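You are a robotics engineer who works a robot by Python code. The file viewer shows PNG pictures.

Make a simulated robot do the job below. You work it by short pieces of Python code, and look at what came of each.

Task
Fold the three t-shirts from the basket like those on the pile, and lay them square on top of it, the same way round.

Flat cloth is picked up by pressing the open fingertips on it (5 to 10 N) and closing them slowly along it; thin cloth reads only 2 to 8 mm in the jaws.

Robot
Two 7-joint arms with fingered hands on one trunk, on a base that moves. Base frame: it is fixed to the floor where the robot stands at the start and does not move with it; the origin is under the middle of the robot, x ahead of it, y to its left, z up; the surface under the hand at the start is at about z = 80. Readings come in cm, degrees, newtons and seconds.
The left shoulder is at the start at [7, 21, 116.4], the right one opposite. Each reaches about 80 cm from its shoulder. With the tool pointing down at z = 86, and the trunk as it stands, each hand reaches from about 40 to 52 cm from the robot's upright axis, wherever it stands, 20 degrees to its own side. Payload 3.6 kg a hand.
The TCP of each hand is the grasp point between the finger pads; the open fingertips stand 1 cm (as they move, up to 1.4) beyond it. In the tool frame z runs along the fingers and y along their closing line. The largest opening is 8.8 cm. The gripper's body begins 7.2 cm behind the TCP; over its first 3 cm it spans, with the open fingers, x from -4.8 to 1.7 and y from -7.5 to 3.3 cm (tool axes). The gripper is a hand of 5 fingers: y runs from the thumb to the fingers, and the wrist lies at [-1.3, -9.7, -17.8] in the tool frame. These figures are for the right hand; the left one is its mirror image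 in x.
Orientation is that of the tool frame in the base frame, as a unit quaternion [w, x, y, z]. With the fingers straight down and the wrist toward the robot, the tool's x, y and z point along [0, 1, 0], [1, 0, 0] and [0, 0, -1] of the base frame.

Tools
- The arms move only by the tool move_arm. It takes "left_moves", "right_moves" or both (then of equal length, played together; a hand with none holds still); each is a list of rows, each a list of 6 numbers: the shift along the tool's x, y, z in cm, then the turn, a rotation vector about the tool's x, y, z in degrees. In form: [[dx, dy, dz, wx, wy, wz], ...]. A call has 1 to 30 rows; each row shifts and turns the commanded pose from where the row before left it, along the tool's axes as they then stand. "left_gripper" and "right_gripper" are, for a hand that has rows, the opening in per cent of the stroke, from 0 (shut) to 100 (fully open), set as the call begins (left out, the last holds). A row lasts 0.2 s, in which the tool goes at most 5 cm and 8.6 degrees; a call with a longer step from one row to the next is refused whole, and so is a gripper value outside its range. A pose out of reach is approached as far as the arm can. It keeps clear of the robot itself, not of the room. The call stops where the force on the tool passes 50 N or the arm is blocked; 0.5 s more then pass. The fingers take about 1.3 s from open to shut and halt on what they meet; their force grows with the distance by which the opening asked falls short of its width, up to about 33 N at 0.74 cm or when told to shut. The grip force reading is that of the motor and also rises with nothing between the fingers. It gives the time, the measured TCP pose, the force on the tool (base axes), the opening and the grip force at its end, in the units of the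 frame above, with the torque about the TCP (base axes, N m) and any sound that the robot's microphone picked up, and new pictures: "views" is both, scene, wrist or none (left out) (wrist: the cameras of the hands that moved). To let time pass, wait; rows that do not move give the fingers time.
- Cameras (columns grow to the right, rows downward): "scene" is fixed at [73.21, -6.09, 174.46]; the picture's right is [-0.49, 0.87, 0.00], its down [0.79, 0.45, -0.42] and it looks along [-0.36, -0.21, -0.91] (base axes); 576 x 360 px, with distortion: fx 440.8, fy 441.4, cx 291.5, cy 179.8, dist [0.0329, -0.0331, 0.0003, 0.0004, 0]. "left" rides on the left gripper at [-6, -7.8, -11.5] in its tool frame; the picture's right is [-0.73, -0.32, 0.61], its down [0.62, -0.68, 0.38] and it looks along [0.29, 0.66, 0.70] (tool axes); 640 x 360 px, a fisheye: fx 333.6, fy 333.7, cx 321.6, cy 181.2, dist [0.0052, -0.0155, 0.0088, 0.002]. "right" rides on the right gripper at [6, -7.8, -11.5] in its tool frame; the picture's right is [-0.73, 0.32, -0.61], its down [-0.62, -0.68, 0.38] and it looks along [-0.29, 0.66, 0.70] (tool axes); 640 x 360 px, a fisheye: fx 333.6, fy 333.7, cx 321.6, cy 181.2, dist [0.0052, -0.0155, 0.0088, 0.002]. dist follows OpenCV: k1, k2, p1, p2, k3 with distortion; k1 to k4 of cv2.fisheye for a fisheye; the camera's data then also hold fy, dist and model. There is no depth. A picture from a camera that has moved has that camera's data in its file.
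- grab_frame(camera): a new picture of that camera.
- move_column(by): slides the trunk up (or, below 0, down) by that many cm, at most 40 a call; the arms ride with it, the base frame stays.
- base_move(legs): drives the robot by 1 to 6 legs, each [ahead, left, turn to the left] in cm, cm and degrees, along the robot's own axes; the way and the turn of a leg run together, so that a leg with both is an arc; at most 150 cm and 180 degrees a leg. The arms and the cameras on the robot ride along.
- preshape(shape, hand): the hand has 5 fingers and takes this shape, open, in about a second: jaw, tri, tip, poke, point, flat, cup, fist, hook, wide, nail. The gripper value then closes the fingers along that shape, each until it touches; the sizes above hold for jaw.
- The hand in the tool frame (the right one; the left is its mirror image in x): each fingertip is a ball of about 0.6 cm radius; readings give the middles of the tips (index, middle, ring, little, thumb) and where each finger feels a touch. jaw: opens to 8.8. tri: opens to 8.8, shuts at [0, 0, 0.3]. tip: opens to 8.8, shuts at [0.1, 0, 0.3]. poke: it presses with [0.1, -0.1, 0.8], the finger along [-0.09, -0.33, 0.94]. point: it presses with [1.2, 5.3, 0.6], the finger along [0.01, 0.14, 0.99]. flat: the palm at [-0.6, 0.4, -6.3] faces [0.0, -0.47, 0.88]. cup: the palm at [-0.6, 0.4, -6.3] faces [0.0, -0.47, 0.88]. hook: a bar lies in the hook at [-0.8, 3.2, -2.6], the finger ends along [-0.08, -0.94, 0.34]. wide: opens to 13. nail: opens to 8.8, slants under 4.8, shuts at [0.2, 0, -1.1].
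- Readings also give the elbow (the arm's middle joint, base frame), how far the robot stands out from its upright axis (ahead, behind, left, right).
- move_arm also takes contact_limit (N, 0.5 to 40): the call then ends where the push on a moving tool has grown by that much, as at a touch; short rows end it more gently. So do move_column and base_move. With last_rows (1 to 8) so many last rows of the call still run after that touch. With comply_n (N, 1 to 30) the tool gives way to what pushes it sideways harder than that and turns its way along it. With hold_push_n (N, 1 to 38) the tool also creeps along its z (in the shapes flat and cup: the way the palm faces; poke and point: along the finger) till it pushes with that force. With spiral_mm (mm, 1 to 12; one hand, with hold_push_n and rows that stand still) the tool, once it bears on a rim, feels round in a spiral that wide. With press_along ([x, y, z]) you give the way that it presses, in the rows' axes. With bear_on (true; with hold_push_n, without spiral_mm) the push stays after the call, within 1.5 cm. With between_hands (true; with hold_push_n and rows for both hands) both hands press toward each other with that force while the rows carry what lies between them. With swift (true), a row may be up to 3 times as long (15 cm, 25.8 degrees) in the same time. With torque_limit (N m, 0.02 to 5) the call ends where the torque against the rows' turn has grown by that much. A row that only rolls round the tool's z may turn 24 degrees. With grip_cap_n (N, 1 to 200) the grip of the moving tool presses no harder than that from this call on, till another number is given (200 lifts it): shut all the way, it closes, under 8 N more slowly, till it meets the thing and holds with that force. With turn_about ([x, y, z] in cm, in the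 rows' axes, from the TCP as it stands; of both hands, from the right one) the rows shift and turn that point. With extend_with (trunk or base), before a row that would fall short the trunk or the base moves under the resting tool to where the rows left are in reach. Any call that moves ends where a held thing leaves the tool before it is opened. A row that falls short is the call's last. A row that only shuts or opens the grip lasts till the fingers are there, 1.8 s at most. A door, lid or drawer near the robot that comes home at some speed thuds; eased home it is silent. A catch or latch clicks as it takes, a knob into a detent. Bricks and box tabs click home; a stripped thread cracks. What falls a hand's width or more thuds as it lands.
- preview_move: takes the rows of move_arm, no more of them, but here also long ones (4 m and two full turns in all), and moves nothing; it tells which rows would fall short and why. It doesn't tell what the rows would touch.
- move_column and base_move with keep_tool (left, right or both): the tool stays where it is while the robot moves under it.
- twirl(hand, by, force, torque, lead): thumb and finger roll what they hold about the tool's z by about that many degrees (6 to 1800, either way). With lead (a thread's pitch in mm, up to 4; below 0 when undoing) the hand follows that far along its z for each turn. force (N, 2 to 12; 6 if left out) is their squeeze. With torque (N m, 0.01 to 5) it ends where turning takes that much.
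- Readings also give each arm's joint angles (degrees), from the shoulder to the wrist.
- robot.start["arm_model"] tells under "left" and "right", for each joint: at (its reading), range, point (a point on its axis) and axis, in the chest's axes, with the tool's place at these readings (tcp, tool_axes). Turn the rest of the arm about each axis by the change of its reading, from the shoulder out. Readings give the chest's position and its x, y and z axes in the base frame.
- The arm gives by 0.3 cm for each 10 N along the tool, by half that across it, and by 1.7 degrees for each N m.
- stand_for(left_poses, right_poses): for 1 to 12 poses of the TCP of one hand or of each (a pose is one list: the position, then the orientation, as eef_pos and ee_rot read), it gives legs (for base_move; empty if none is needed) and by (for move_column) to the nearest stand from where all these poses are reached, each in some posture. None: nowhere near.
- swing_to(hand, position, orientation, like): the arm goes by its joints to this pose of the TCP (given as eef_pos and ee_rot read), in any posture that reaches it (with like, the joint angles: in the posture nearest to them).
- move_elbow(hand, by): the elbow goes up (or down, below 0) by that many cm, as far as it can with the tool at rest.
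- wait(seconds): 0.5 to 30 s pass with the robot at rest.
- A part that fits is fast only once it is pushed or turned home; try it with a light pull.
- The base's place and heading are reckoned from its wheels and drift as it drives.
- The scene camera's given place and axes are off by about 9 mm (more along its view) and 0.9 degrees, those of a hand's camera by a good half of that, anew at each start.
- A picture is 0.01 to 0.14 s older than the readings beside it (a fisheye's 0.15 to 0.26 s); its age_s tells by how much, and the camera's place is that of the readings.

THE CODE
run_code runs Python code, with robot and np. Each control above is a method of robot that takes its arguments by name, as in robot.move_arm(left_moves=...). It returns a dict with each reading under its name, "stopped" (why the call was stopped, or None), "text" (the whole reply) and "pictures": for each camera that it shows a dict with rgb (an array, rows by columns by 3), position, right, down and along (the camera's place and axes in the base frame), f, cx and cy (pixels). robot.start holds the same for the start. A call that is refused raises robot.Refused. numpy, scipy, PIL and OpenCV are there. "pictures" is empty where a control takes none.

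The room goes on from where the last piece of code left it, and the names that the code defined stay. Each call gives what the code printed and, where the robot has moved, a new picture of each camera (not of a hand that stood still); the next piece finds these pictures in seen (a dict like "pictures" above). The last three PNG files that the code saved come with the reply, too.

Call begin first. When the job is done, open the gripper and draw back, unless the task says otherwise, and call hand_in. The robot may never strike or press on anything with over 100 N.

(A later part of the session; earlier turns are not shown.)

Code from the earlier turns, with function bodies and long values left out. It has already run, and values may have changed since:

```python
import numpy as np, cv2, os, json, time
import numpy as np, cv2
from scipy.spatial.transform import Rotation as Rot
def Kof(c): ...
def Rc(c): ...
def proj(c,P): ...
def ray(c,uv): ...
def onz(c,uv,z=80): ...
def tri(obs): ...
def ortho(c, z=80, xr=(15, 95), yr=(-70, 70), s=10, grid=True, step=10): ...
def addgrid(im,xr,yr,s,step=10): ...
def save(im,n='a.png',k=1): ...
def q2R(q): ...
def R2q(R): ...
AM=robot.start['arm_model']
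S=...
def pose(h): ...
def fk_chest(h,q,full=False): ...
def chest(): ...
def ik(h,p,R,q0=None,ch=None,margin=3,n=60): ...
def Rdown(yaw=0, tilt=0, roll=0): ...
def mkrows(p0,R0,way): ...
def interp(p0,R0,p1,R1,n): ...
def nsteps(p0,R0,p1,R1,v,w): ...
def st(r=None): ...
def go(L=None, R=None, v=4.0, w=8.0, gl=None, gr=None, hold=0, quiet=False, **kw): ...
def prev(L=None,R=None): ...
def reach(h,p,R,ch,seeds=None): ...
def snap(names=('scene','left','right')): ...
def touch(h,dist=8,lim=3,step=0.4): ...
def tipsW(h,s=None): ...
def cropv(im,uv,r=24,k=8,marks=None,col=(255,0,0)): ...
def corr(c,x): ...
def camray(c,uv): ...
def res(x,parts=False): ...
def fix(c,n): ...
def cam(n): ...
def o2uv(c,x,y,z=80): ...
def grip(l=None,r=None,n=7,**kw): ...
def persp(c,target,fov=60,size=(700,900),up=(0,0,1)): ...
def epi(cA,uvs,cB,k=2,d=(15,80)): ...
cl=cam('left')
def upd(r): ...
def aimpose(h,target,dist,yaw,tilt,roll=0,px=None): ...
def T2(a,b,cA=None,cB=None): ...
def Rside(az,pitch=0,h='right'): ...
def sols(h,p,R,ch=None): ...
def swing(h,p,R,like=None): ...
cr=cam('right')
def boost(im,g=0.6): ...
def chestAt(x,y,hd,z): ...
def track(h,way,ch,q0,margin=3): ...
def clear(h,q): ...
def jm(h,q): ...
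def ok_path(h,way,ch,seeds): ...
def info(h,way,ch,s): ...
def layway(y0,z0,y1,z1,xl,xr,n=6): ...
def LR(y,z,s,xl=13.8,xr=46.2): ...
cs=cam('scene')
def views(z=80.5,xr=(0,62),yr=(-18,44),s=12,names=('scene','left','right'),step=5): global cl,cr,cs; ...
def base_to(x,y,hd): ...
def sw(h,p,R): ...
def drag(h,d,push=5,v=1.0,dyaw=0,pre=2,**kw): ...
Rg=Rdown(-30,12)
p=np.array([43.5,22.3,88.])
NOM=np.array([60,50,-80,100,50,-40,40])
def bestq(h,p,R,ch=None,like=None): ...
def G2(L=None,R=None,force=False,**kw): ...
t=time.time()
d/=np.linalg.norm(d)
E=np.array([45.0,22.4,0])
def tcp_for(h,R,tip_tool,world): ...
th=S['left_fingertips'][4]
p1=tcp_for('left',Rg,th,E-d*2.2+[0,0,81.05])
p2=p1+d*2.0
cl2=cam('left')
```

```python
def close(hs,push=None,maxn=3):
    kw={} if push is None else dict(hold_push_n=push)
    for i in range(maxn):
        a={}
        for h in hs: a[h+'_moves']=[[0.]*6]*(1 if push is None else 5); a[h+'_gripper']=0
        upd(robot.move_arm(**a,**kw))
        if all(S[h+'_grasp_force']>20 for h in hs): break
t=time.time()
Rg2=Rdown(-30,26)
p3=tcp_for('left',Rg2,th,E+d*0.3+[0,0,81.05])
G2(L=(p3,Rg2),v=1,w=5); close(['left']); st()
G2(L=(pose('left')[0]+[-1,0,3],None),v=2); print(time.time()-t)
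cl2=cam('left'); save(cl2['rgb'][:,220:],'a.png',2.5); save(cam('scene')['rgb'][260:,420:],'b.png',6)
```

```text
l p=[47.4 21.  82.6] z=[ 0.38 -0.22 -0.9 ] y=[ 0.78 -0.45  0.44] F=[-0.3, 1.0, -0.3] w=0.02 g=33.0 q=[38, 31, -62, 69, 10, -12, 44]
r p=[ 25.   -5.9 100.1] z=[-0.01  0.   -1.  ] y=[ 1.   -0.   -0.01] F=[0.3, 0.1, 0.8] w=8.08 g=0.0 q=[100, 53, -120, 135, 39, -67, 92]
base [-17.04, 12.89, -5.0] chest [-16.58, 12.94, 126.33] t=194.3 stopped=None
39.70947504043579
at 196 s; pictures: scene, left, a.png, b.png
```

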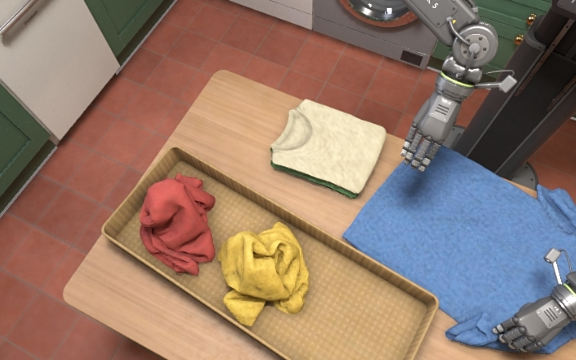

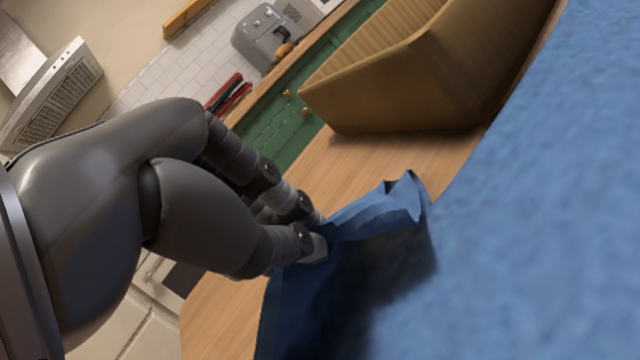

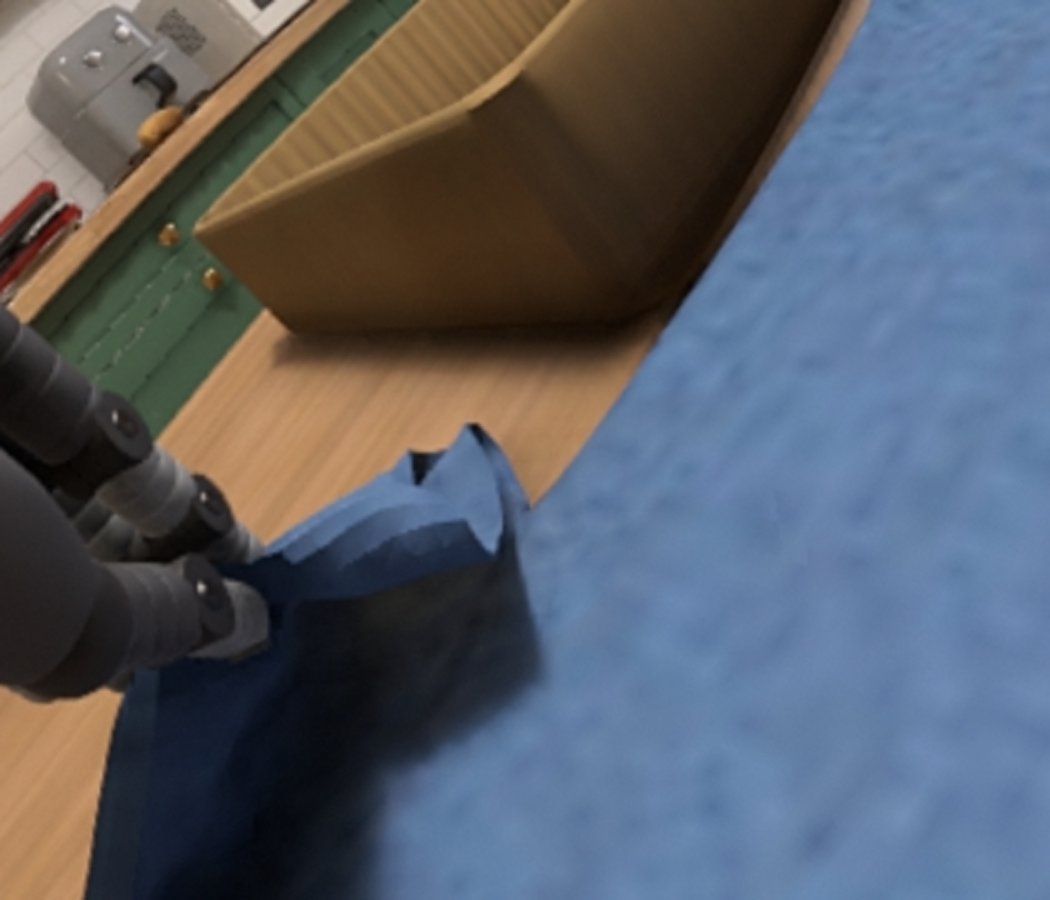

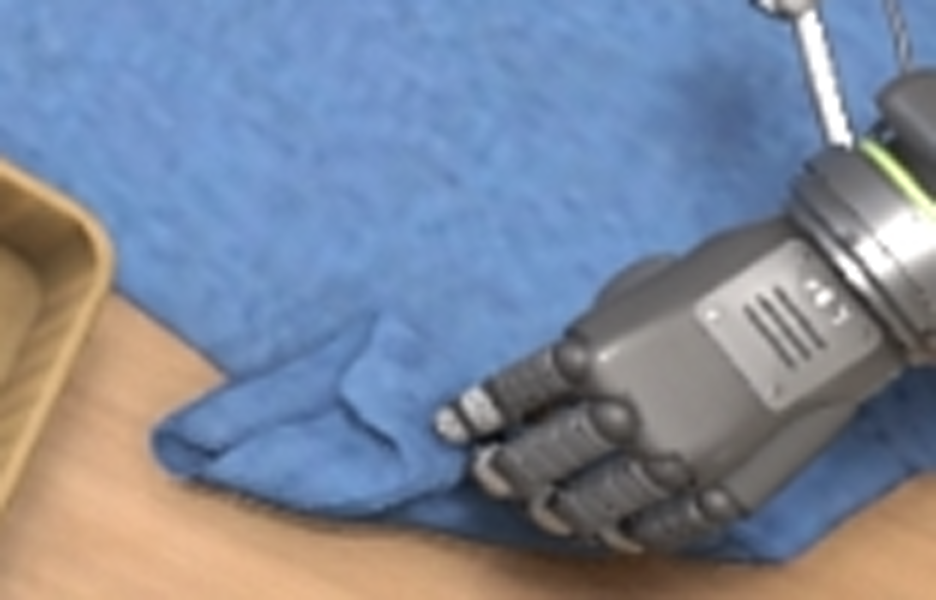

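```python
t=time.time()
Rg=Rdown(0,-1)
G2(R=[((22,2,88),Rg),((22,2,82),Rg)],gr=70)
r=touch('right',2,3,0.3)
drag('right',(-2.2,0),5,1.0,pre=1)
G2(R=[((21,0,87),Rg),((34,-16,94),Rdown(-7,3))],gr=35); st(); print(time.time()-t)
views(names=('scene','right'))
```

```text
right off by 0.6 cm 0.5 deg [22.4  1.6 81.7]
l p=[46.4 20.9 85.6] z=[ 0.38 -0.22 -0.9 ] y=[ 0.78 -0.45  0.44] F=[0.2, 0.2, -0.3] w=0.02 g=33.2 q=[37, 35, -62, 78, 10, -17, 44]
r p=[ 33.9 -16.   94.1] z=[ 0.05 -0.   -1.  ] y=[ 0.99 -0.13  0.05] F=[-1.0, -1.4, 0.7] w=3.16 g=0.0 q=[91, 56, -121, 111, 32, -49, 87]
base [-17.04, 12.89, -5.0] chest [-16.49, 13.06, 126.86] t=205.8 stopped=None
60.41256546974182
at 206 s; pictures: scene, right, a.png, b.png
```

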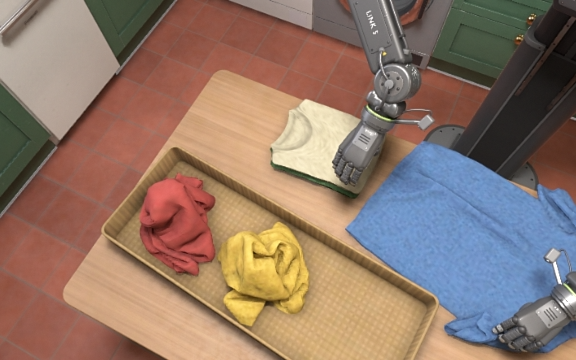

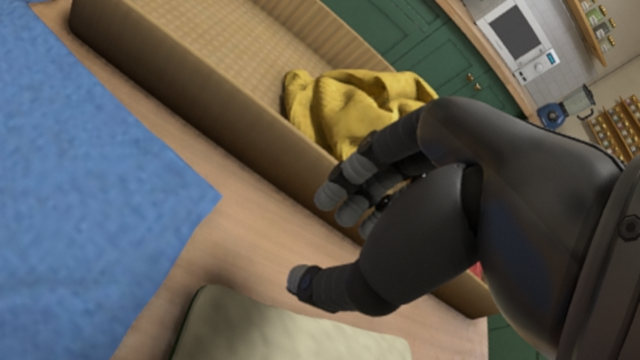

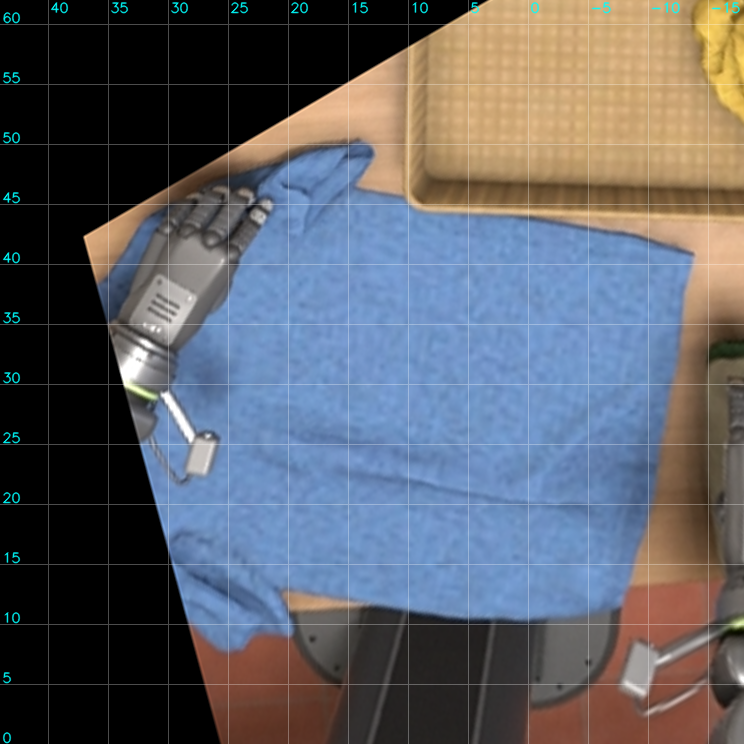

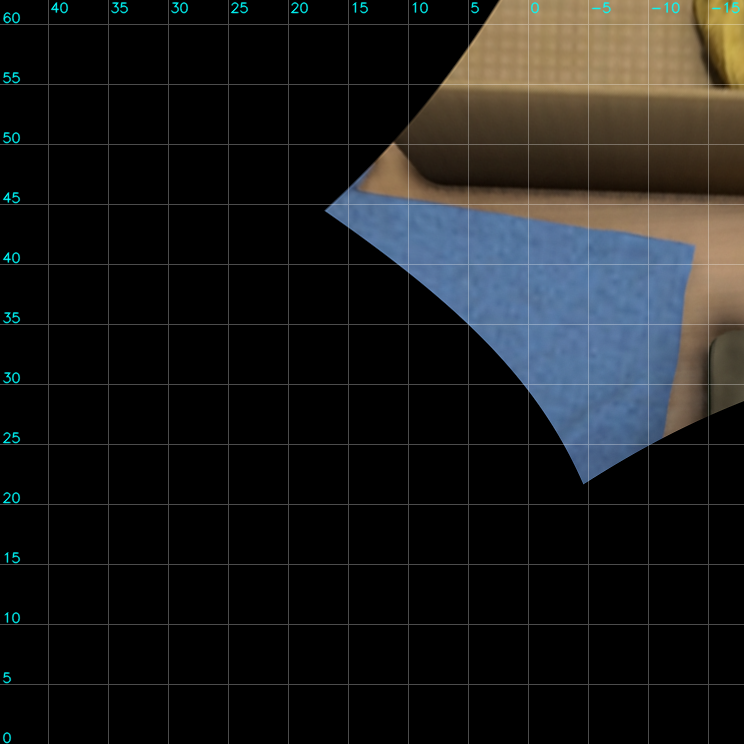

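```python
def pinch(h,keep='thumb',push=6,n=6):
    w=S[h+'_gripper_width']; s={'thumb':-1,'fingers':1,None:0}[keep]*w/2
    m=max(3,int(round(w/0.65)))
    rows=[[0,s/m,0,0,0,0]]*m+[[0.]*6]*2
    upd(robot.move_arm(**{h+'_moves':rows,h+'_gripper':0},hold_push_n=push))
    if S[h+'_grasp_force']<20: close([h],push)
def frame(o,az):
    eu=np.array([np.cos(np.radians(az)),np.sin(np.radians(az)),0]); ev=np.array([eu[1],-eu[0],0])
    return lambda u,v,z=0: np.array([o[0],o[1],z])+u*eu+v*ev
t=time.time()
az=80.2; W_=frame((41.2,-13.7),az)   # origin at the far hem corner
Rg=Rdown(az-90,0)
G2(R=[(W_(3.2,-0.9,86),Rg),(W_(3.2,-0.9,82),Rg)],v=3.5)
r=touch('right',2,3,0.3); st(); c0=cam('right')
pinch('right'); st(); c1=cam('right')
G2(R=(pose('right')[0]+[-0.5,0,2.5],None),v=2); print(time.time()-t)
c2=cam('right'); save(np.hstack([c['rgb'][60:,120:450] for c in(c0,c1,c2)]),'a.png',1.6)
```

```text
l p=[46.4 20.9 85.6] z=[ 0.38 -0.22 -0.9 ] y=[ 0.78 -0.45  0.44] F=[0.0, 0.7, 0.2] w=0.02 g=32.7 q=[38, 35, -62, 79, 11, -18, 44]
r p=[ 41.  -10.2  81.1] z=[ 0.  0. -1.] y=[ 0.99 -0.17 -0.  ] F=[0.5, -0.2, 2.4] w=2.98 g=0.1 q=[74, 31, -118, 76, 33, -40, 92]
base [-17.04, 12.89, -5.0] chest [-16.5, 13.07, 126.36] t=209.8 stopped=stopped in row 5 (right hand): the force on the tool changed by as much as was asked; the commanded pose now lies on the row's line, as far along as the tool got
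l p=[46.4 20.9 85.7] z=[ 0.38 -0.22 -0.9 ] y=[ 0.78 -0.45  0.44] F=[-0.7, -0.4, -0.7] w=0.02 g=32.6 q=[38, 35, -62, 79, 11, -18, 44]
r p=[39.6 -9.9 81.2] z=[ 0.  0. -1.] y=[ 0.99 -0.17  0.  ] F=[0.0, 0.7, 6.0] w=0.04 g=33.0 q=[73, 33, -117, 80, 30, -43, 94]
base [-17.04, 12.89, -5.0] chest [-16.7, 13.09, 126.43] t=211.9 stopped=None
51.04766774177551
at 213 s; pictures: scene, right, a.png
```

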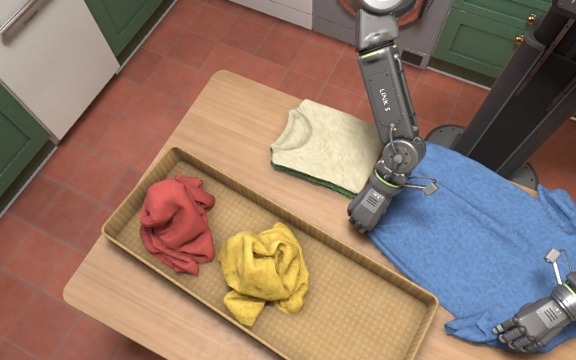

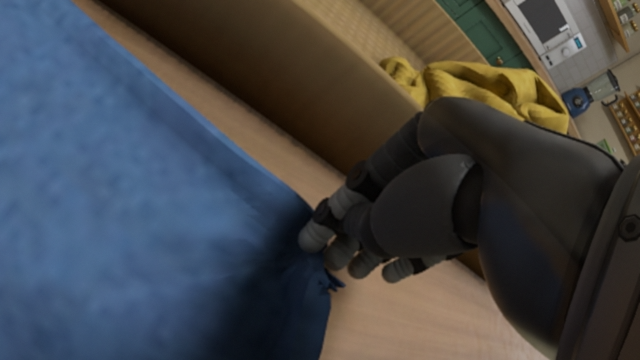

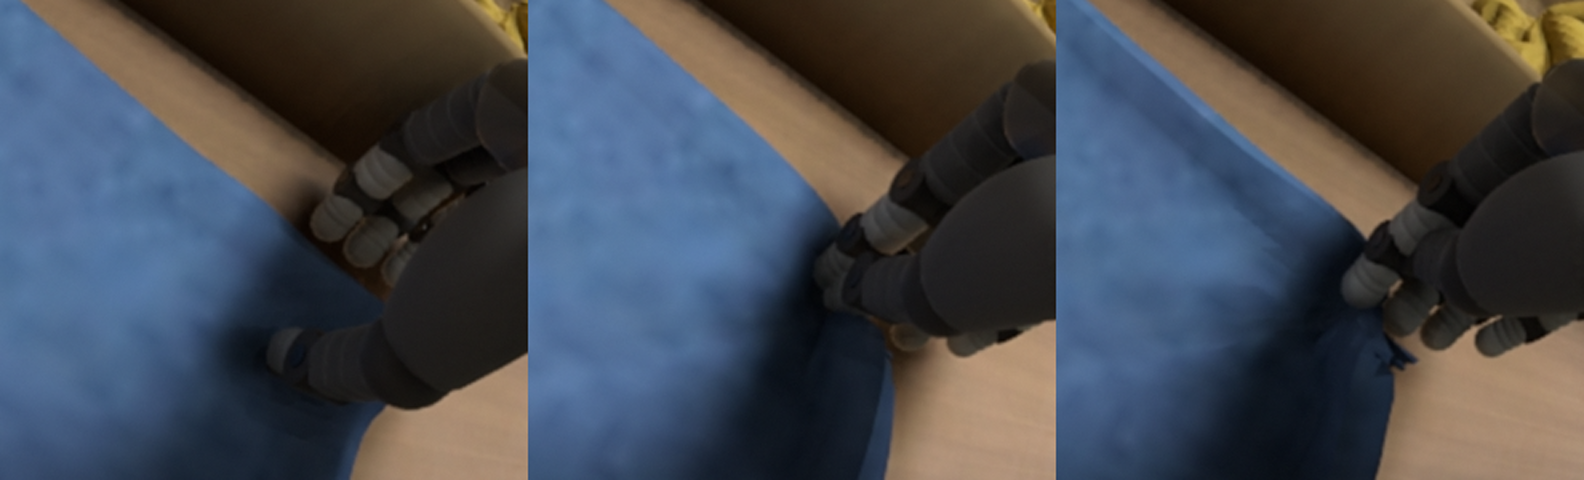

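```python
r=upd(robot.wait(seconds=0.5)); st(); print(S['right_fingertips'],S.get('right_touch'))
c2=cam('right'); save(boost(c2['rgb'][100:,200:460]),'a.png',4); cs=cam('scene'); save(cs['rgb'][170:290,310:440],'b.png',7)
```

```text
l p=[46.4 20.9 85.6] z=[ 0.38 -0.22 -0.9 ] y=[ 0.78 -0.45  0.44] F=[0.6, -0.2, -0.3] w=0.02 g=33.2 q=[38, 35, -62, 79, 11, -18, 44]
r p=[ 39.  -10.   83.5] z=[ 0.  0. -1.] y=[ 0.99 -0.17  0.  ] F=[-0.1, 0.5, -0.1] w=0.04 g=33.4 q=[76, 35, -117, 86, 31, -46, 93]
base [-17.04, 12.89, -5.0] chest [-16.54, 12.97, 126.43] t=216.0 stopped=None
[[0.51, -0.49, 0.01], [-0.87, -0.63, -0.1], [-2.26, -0.19, -0.01], [-3.54, -0.01, -1.04], [-0.16, 1.55, -0.47]] None
at 217 s; pictures: scene, a.png, b.png
```

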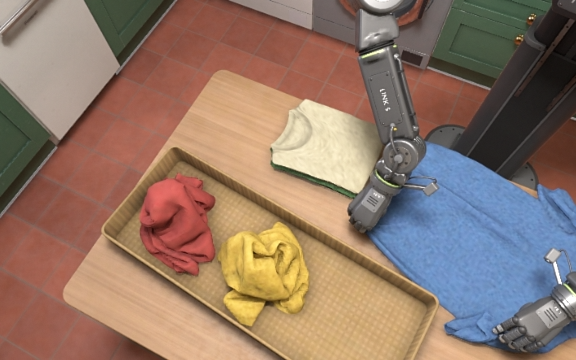

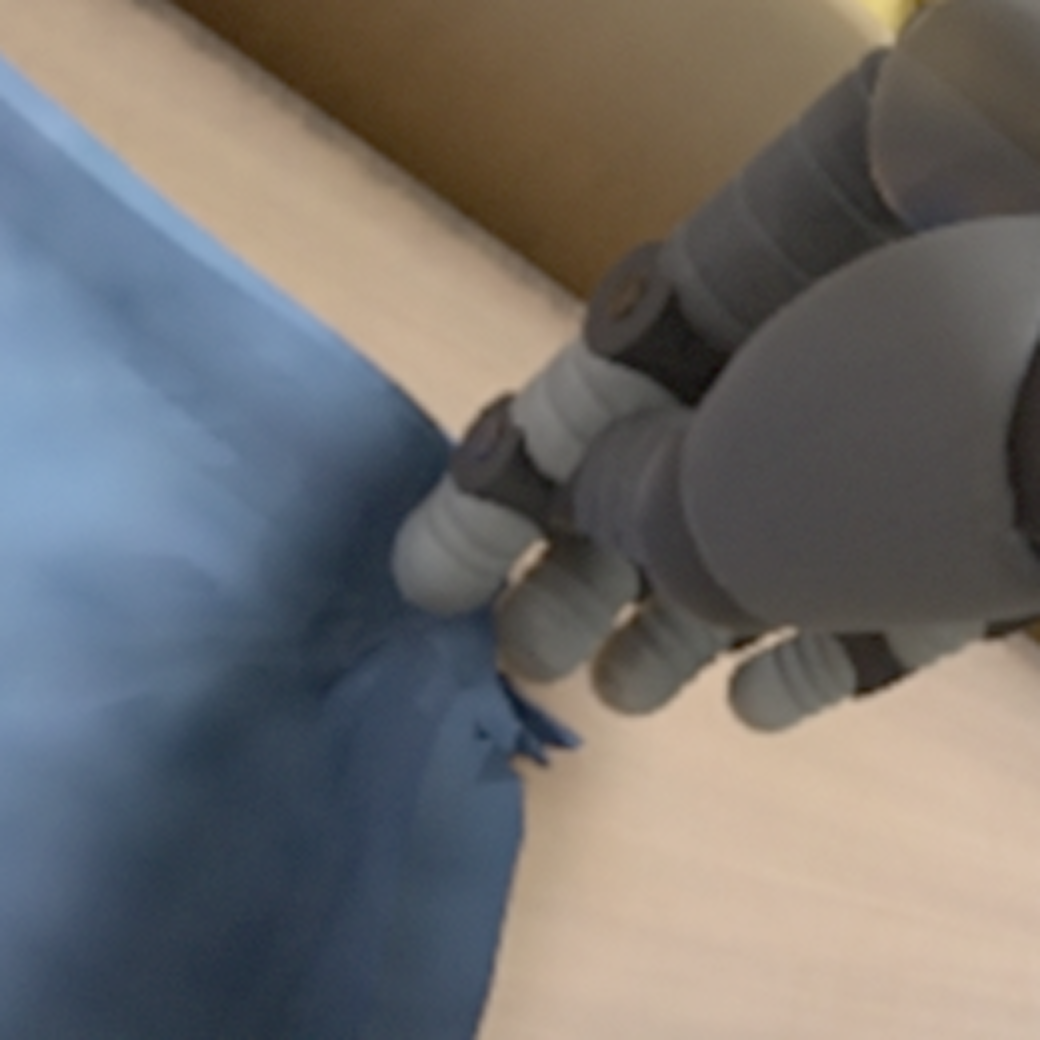

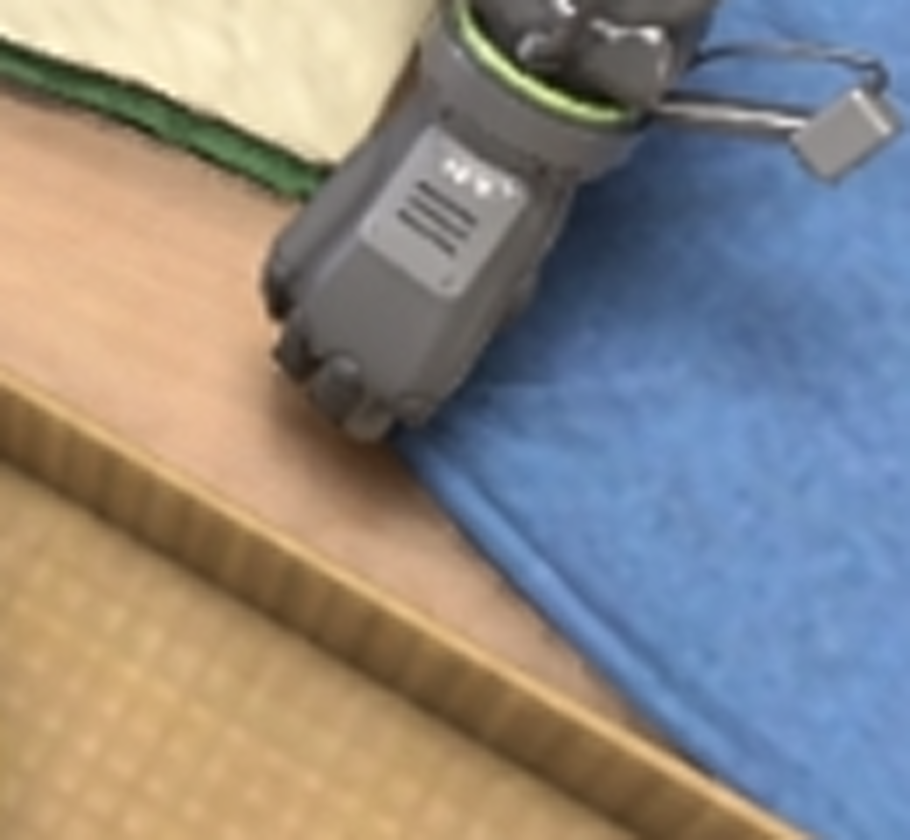

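```python
t=time.time()
G2(R=[(pose('right')[0]+[0,0,2],None),((36,-14,90),Rdown(-10,0))],gr=45,v=3,hold=3); st(); print(S['right_fingertips'],time.time()-t)
cr=cam('right'); save(boost(cr['rgb'][:,:400],.8),'a.png',2.6); cs=cam('scene'); save(np.hstack([ortho(cr,80.4,(28,50),(-20,4),30,step=2),ortho(cs,80.4,(28,50),(-20,4),30,step=2)]),'b.png')
```

```text
l p=[46.4 20.9 85.7] z=[ 0.38 -0.22 -0.9 ] y=[ 0.78 -0.45  0.44] F=[-0.6, -0.4, 0.9] w=0.02 g=33.0 q=[38, 35, -62, 79, 11, -18, 44]
r p=[ 36.  -13.8  89.9] z=[ 0.  0. -1.] y=[ 0.98 -0.18  0.  ] F=[0.0, 0.0, -0.2] w=3.93 g=0.1 q=[84, 48, -117, 102, 34, -50, 89]
base [-17.04, 12.89, -5.0] chest [-16.57, 12.94, 126.48] t=221.1 stopped=None
[[0.45, 2.6, 0.33], [-0.9, 2.58, 0.35], [-2.26, 2.66, -0.01], [-3.5, 2.8, -0.91], [0.03, -2.69, 0.24]] 30.534162998199463
at 221 s; pictures: scene, right, a.png, b.png
```

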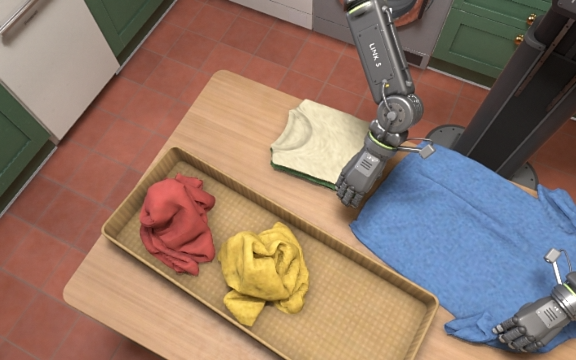

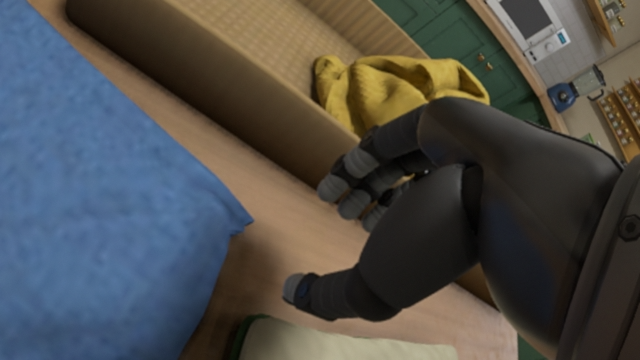

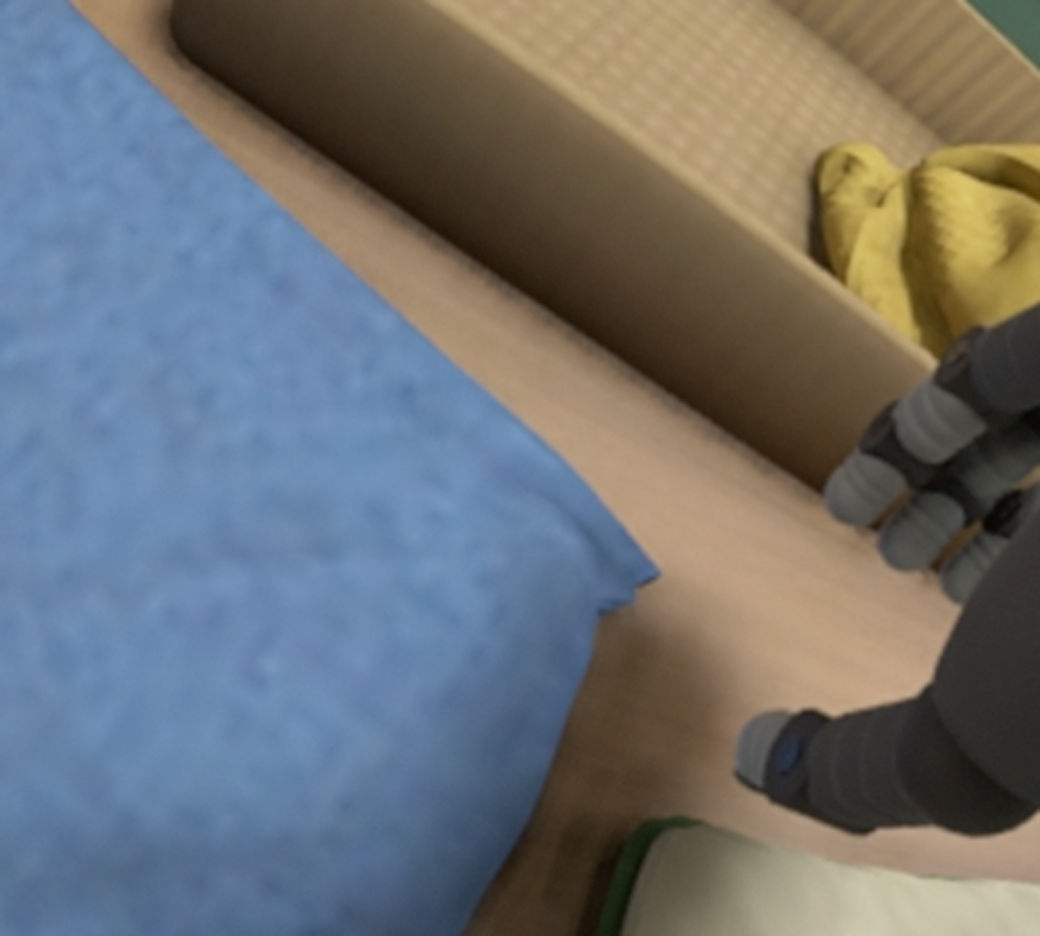

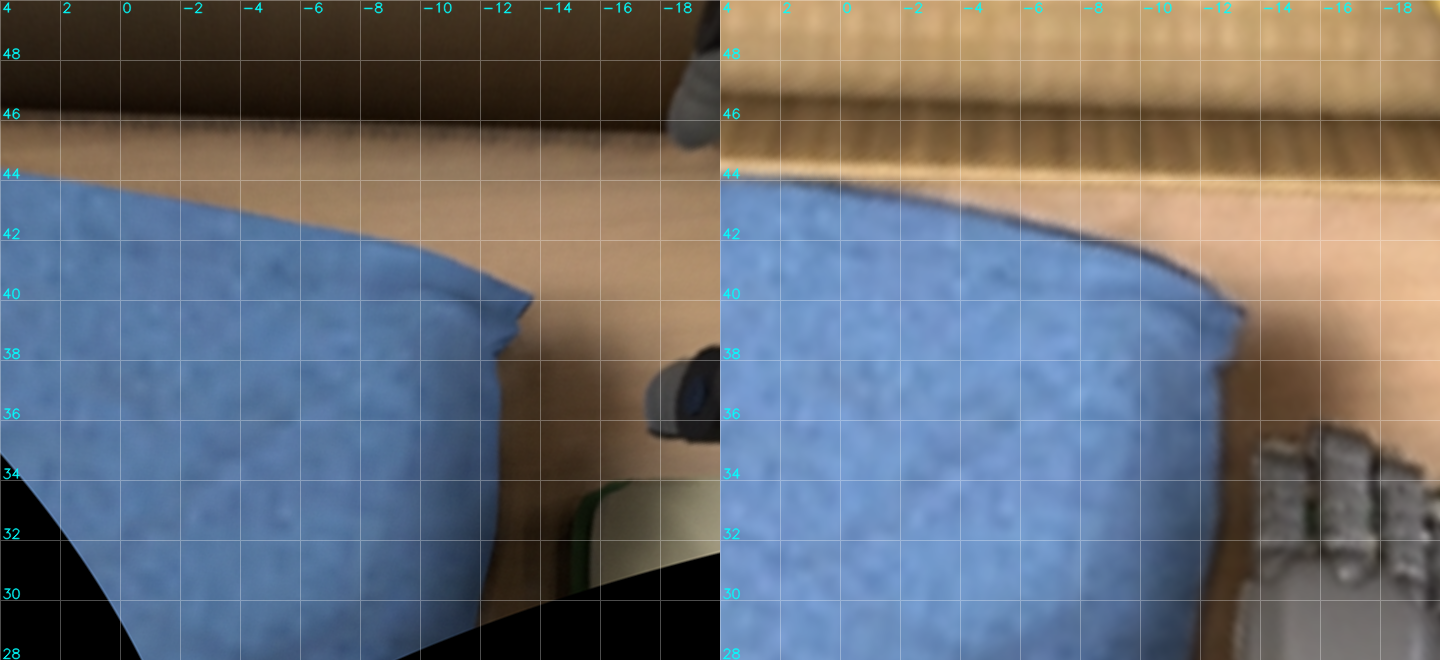

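```python
t=time.time()
az=80.3; W_=frame((24.5,-10.8),az)
G2(L=[(W_(38.5,11,90.5),Rdown(-40,25)),(W_(38.5,4,90.5),Rdown(-52,32))],v=2,w=5); st(); print(time.time()-t)
cr=cam('right'); cs=cam('scene'); save(ortho(cs,80.5,(5,55),(-18,42),16,step=5),'a.png')
```

```text
l p=[34.9 26.8 90.6] z=[ 0.33 -0.42 -0.85] y=[ 0.52 -0.67  0.53] F=[0.7, -1.6, -0.2] w=0.02 g=33.6 q=[42, 63, -78, 101, 24, 6, 35]
r p=[ 36.  -13.8  90. ] z=[ 0.  0. -1.] y=[ 0.98 -0.18  0.  ] F=[-0.2, -0.6, -0.5] w=3.93 g=0.1 q=[84, 48, -117, 102, 34, -50, 89]
base [-17.04, 12.89, -5.0] chest [-16.62, 13.27, 126.49] t=223.3 stopped=None
15.402344942092896
at 223 s; pictures: scene, left, a.png
```

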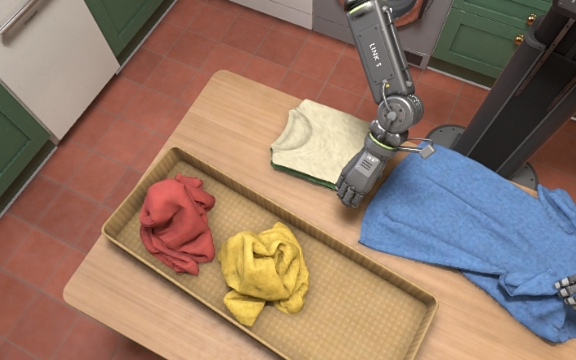

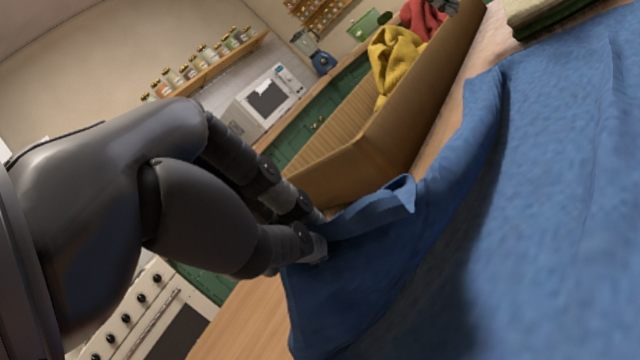

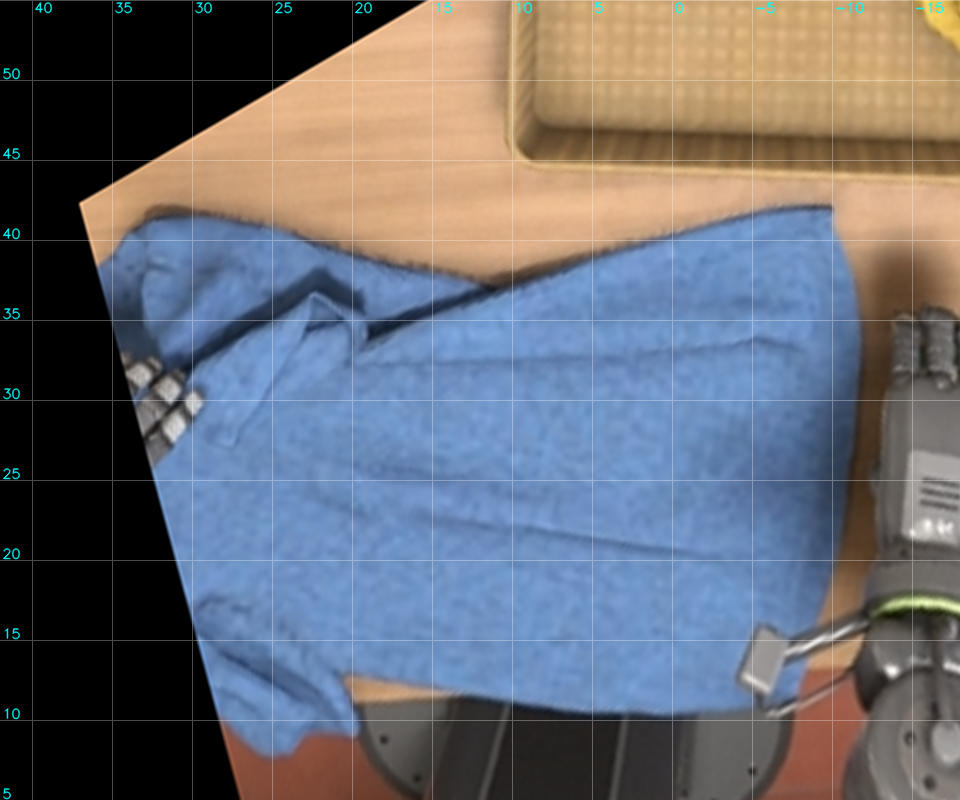

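```python
cr=cam('right'); cs=cam('scene'); cl=cam('left')
c2=persp(cr,(39,0,81),60,(900,800)); c3=persp(cs,(39,0,81),22,(900,800))
save(np.hstack([boost(c2['rgb'],.8),c3['rgb']]))
save(boost(persp(cl,(40,0,82),50,(900,800))['rgb'],.8),'b.png')
```

```text
at 223 s; pictures: a.png, b.png
```

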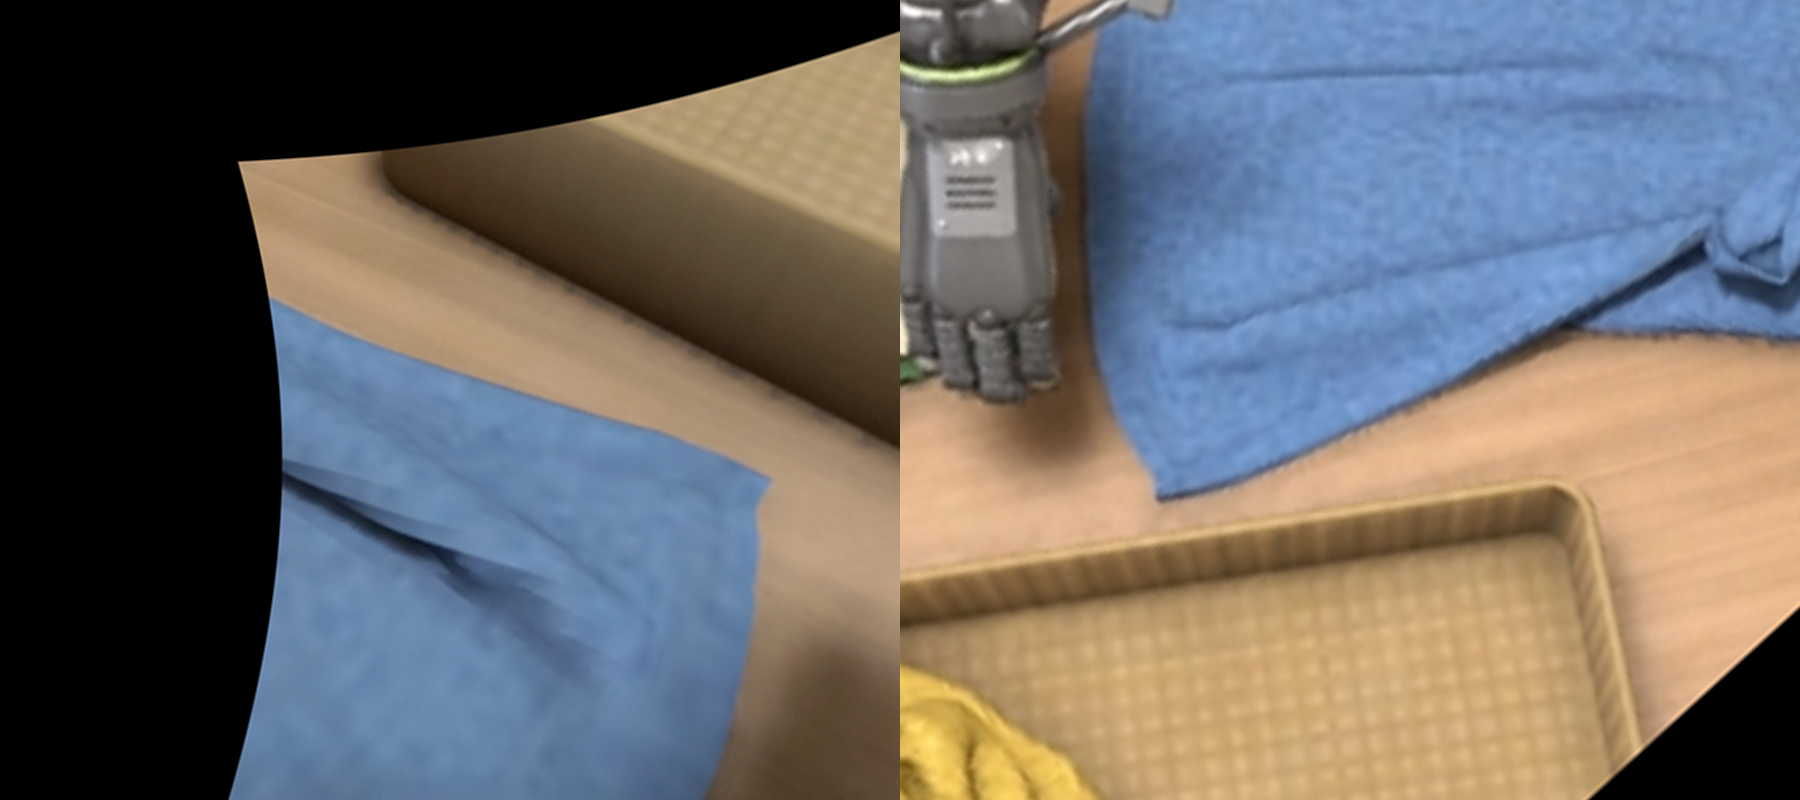

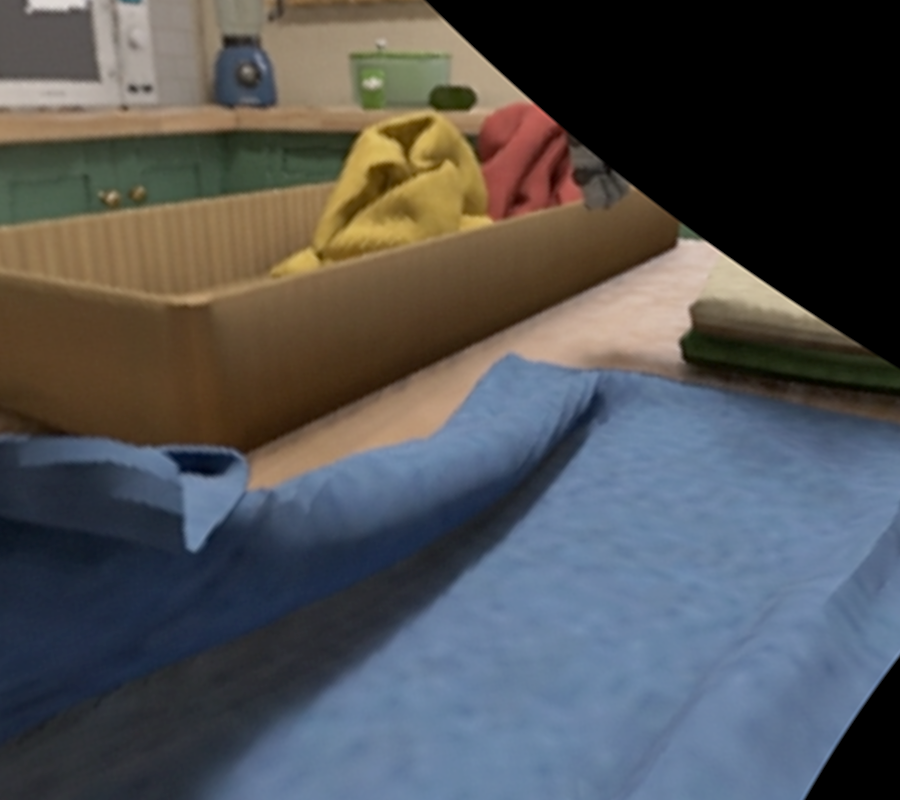

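```python
G=pose('right')[0]
T2((770,482),(258,497))
# edge points: intersect rays from the right camera with the scene camera's edge curve
def edge3d(cA,ptsA,cB,polyB):
    polyB=np.array(polyB,float); dense=np.concatenate([np.linspace(polyB[i],polyB[i+1],40) for i in range(len(polyB)-1)])
    rb=ray(cB,dense); t=cB['position']-cA['position']; out=[]
    for uv in ptsA:
        ra=ray(cA,uv)[0]; n=np.cross(t,ra); n/=np.linalg.norm(n); k=np.argmin(abs(rb@n))
        out.append(tri([(cA,uv),(cB,dense[k])])[0])
    return np.array(out)
print(np.round(edge3d(c2,[(720,456),(660,431),(560,404),(450,370),(350,337),(275,300)],c3,[(258,497),(320,482),(400,447),(500,405),(600,358),(670,322),(800,238)]),1))
```

```text
[ 42.1 -10.   80.8] d=11.6 [array([-1.9, -1.2]), array([-1.3,  0. ])]
[[42.  -8.4 80.9]
 [41.8 -6.4 80.9]
 [41.  -3.1 80.9]
 [40.1  0.7 80.9]
 [39.2  4.3 81.1]
 [38.7  7.1 81.9]]
at 223 s; pictures: none, as the robot has not moved
```

```python
t=time.time()
Rg=Rdown(8,-1.8); d=Rg[:,1]*[1,1,0]; E=np.array([41.5,-5.0,0])
p=E-d*1.2
G2(R=[(p+[0,0,86],Rg),(p+[0,0,82],Rg)],v=3.5,gr=45)
r=touch('right',2,3,0.3); st(); c0=cam('right'); print(S['right_fingertips'],S.get('right_touch'))
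upd(robot.move_arm(right_moves=[[0,-0.35,0,0,0,0]]*3+[[0.]*6],right_gripper=17,hold_push_n=6,grip_cap_n=12)); st(); print(S['right_fingertips'],S.get('right_touch')); c1=cam('right')
save(np.hstack([boost(c['rgb'][100:,160:440]) for c in(c0,c1)]),'a.png',3); print(time.time()-t)
```

```text
l p=[35.  26.6 90.6] z=[ 0.33 -0.42 -0.85] y=[ 0.53 -0.67  0.53] F=[-0.5, -1.0, -0.6] w=0.02 g=32.7 q=[43, 63, -79, 101, 24, 6, 35]
r p=[40.3 -5.4 81. ] z=[-0.03 -0.01 -1.  ] y=[ 0.99  0.14 -0.03] F=[-0.2, 0.4, 0.8] w=3.94 g=0.1 q=[75, 28, -120, 76, 38, -32, 76]
base [-17.04, 12.89, -5.0] chest [-16.59, 13.24, 126.44] t=226.6 stopped=stopped in row 5 (right hand): the force on the tool changed by as much as was asked; the commanded pose now lies on the row's line, as far along as the tool got
[[0.53, 2.48, 0.26], [-0.9, 2.58, 0.35], [-2.26, 2.66, -0.01], [-3.5, 2.8, -0.91], [0.03, -2.69, 0.24]] [[0.86, 2.74, 0.97], None, None, None, None]
l p=[34.8 26.8 90.6] z=[ 0.33 -0.42 -0.85] y=[ 0.52 -0.67  0.53] F=[0.1, -0.4, -0.4] w=0.02 g=32.9 q=[42, 63, -79, 101, 24, 6, 35]
r p=[39.4 -5.5 80.8] z=[-0.02 -0.01 -1.  ] y=[ 0.99  0.14 -0.03] F=[1.0, -0.3, 5.6] w=1.34 g=4.7 q=[74, 30, -119, 78, 35, -33, 77]
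base [-17.04, 12.89, -5.0] chest [-16.69, 13.23, 126.42] t=228.3 stopped=None
[[0.48, 1.01, 0.19], [-0.95, 1.14, 0.24], [-2.34, 0.83, 0.04], [-3.58, 0.95, -0.99], [0.06, -0.46, -0.04]] [[0.78, 1.11, 0.89], None, None, None, None]
53.30298852920532
at 229 s; pictures: scene, right, a.png
```

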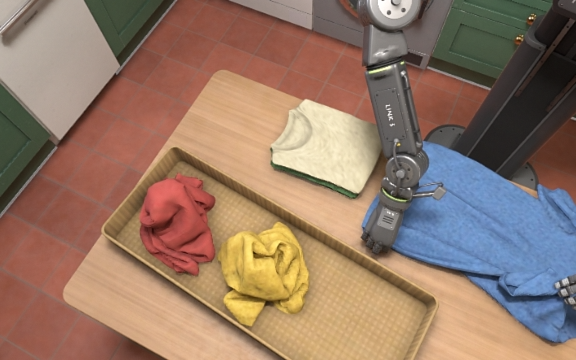

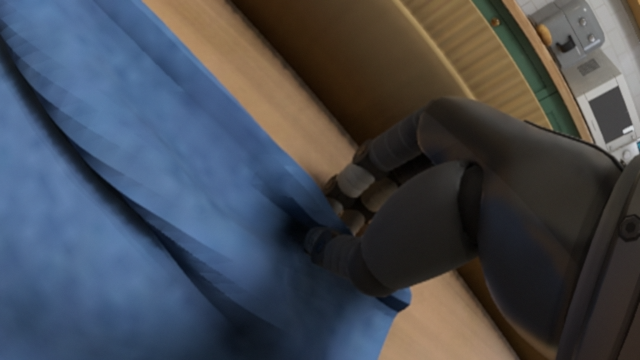

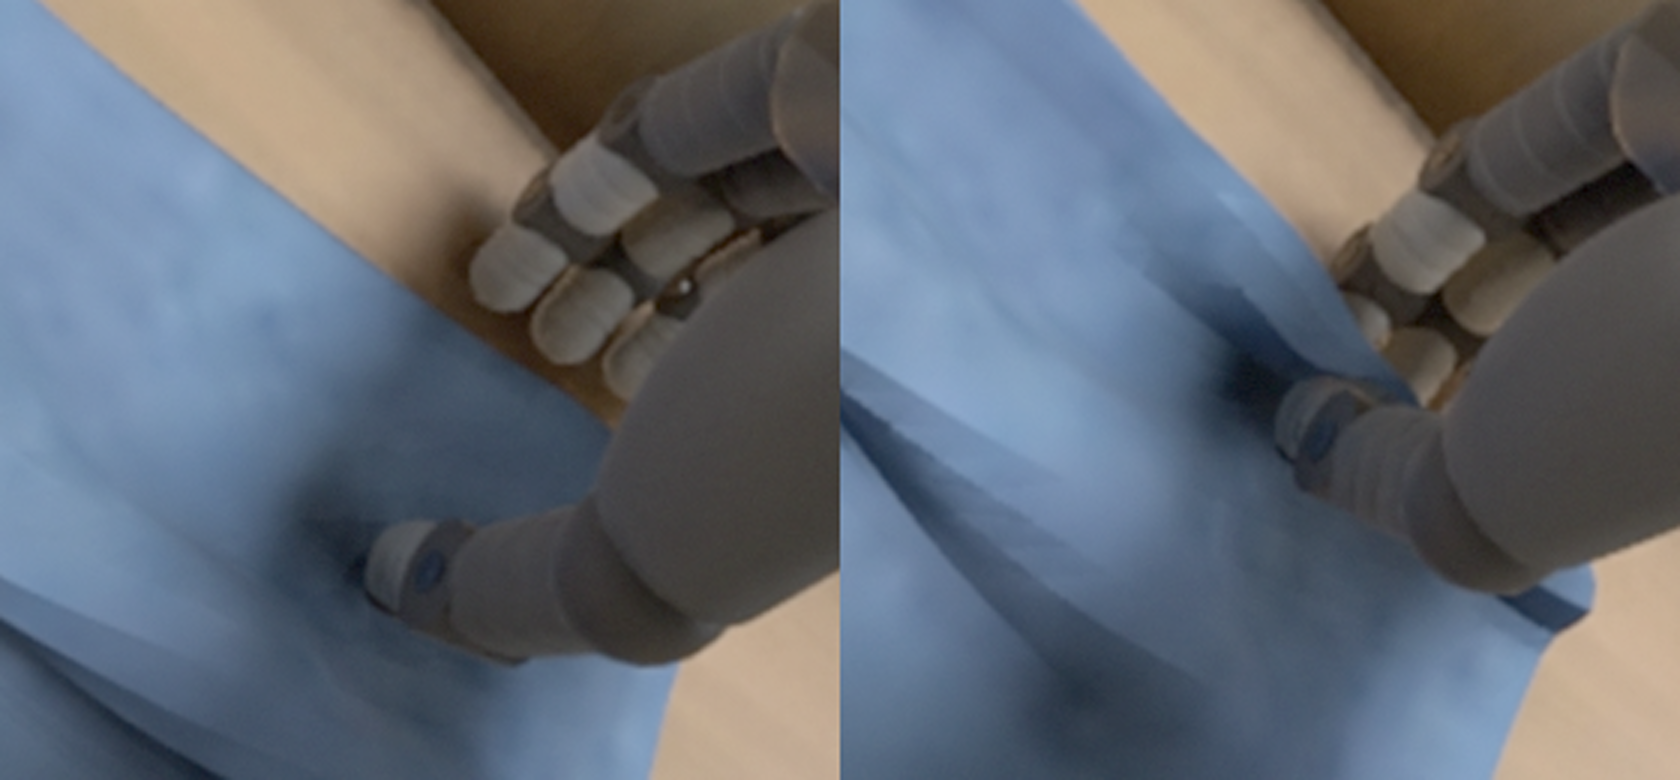

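```python
t=time.time()
upd(robot.move_arm(right_moves=[[0,0,-0.1,0,0,0]]+[[0.]*6]*2,right_gripper=0,grip_cap_n=12)); st(); print(S['right_fingertips'],S.get('right_touch')); c0=cam('right')
G2(R=(pose('right')[0]+[-0.5,-1.5,3],None),v=1.5); st(); print(S['right_fingertips'],S.get('right_touch')); c1=cam('right')
save(np.hstack([boost(c['rgb'][100:,160:440]) for c in(c0,c1)]),'a.png',3); print(time.time()-t)
```

```text
l p=[34.8 26.8 90.6] z=[ 0.33 -0.42 -0.85] y=[ 0.52 -0.67  0.53] F=[0.4, 0.0, 1.0] w=0.02 g=33.2 q=[43, 63, -79, 101, 24, 6, 35]
r p=[39.3 -5.5 80.9] z=[-0.03 -0.01 -1.  ] y=[ 0.99  0.14 -0.03] F=[0.1, 0.3, 4.7] w=0.80 g=11.3 q=[74, 30, -119, 78, 36, -33, 77]
base [-17.04, 12.89, -5.0] chest [-16.7, 13.23, 126.42] t=232.9 stopped=None
[[0.32, 0.76, 0.19], [-0.86, 0.73, 0.21], [-2.34, 0.46, 0.0], [-3.55, 0.63, -1.03], [-0.03, -0.55, -0.04]] [[0.83, 0.8, 0.9], None, None, None, None]
l p=[34.8 26.8 90.6] z=[ 0.33 -0.42 -0.85] y=[ 0.53 -0.67  0.53] F=[-0.6, -0.3, -0.7] w=0.02 g=33.2 q=[42, 63, -79, 101, 24, 6, 35]
r p=[39.  -7.2 83.8] z=[-0.03 -0.01 -1.  ] y=[ 0.99  0.14 -0.03] F=[0.4, 0.4, -0.1] w=0.79 g=11.9 q=[78, 34, -119, 85, 38, -35, 75]
base [-17.04, 12.89, -5.0] chest [-16.5, 13.25, 126.31] t=234.0 stopped=None
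[[0.55, 0.83, 0.32], [-0.86, 0.73, 0.21], [-2.34, 0.46, 0.0], [-3.55, 0.63, -1.03], [0.02, -0.36, 0.05]] None
68.70714211463928
at 234 s; pictures: scene, right, a.png
```

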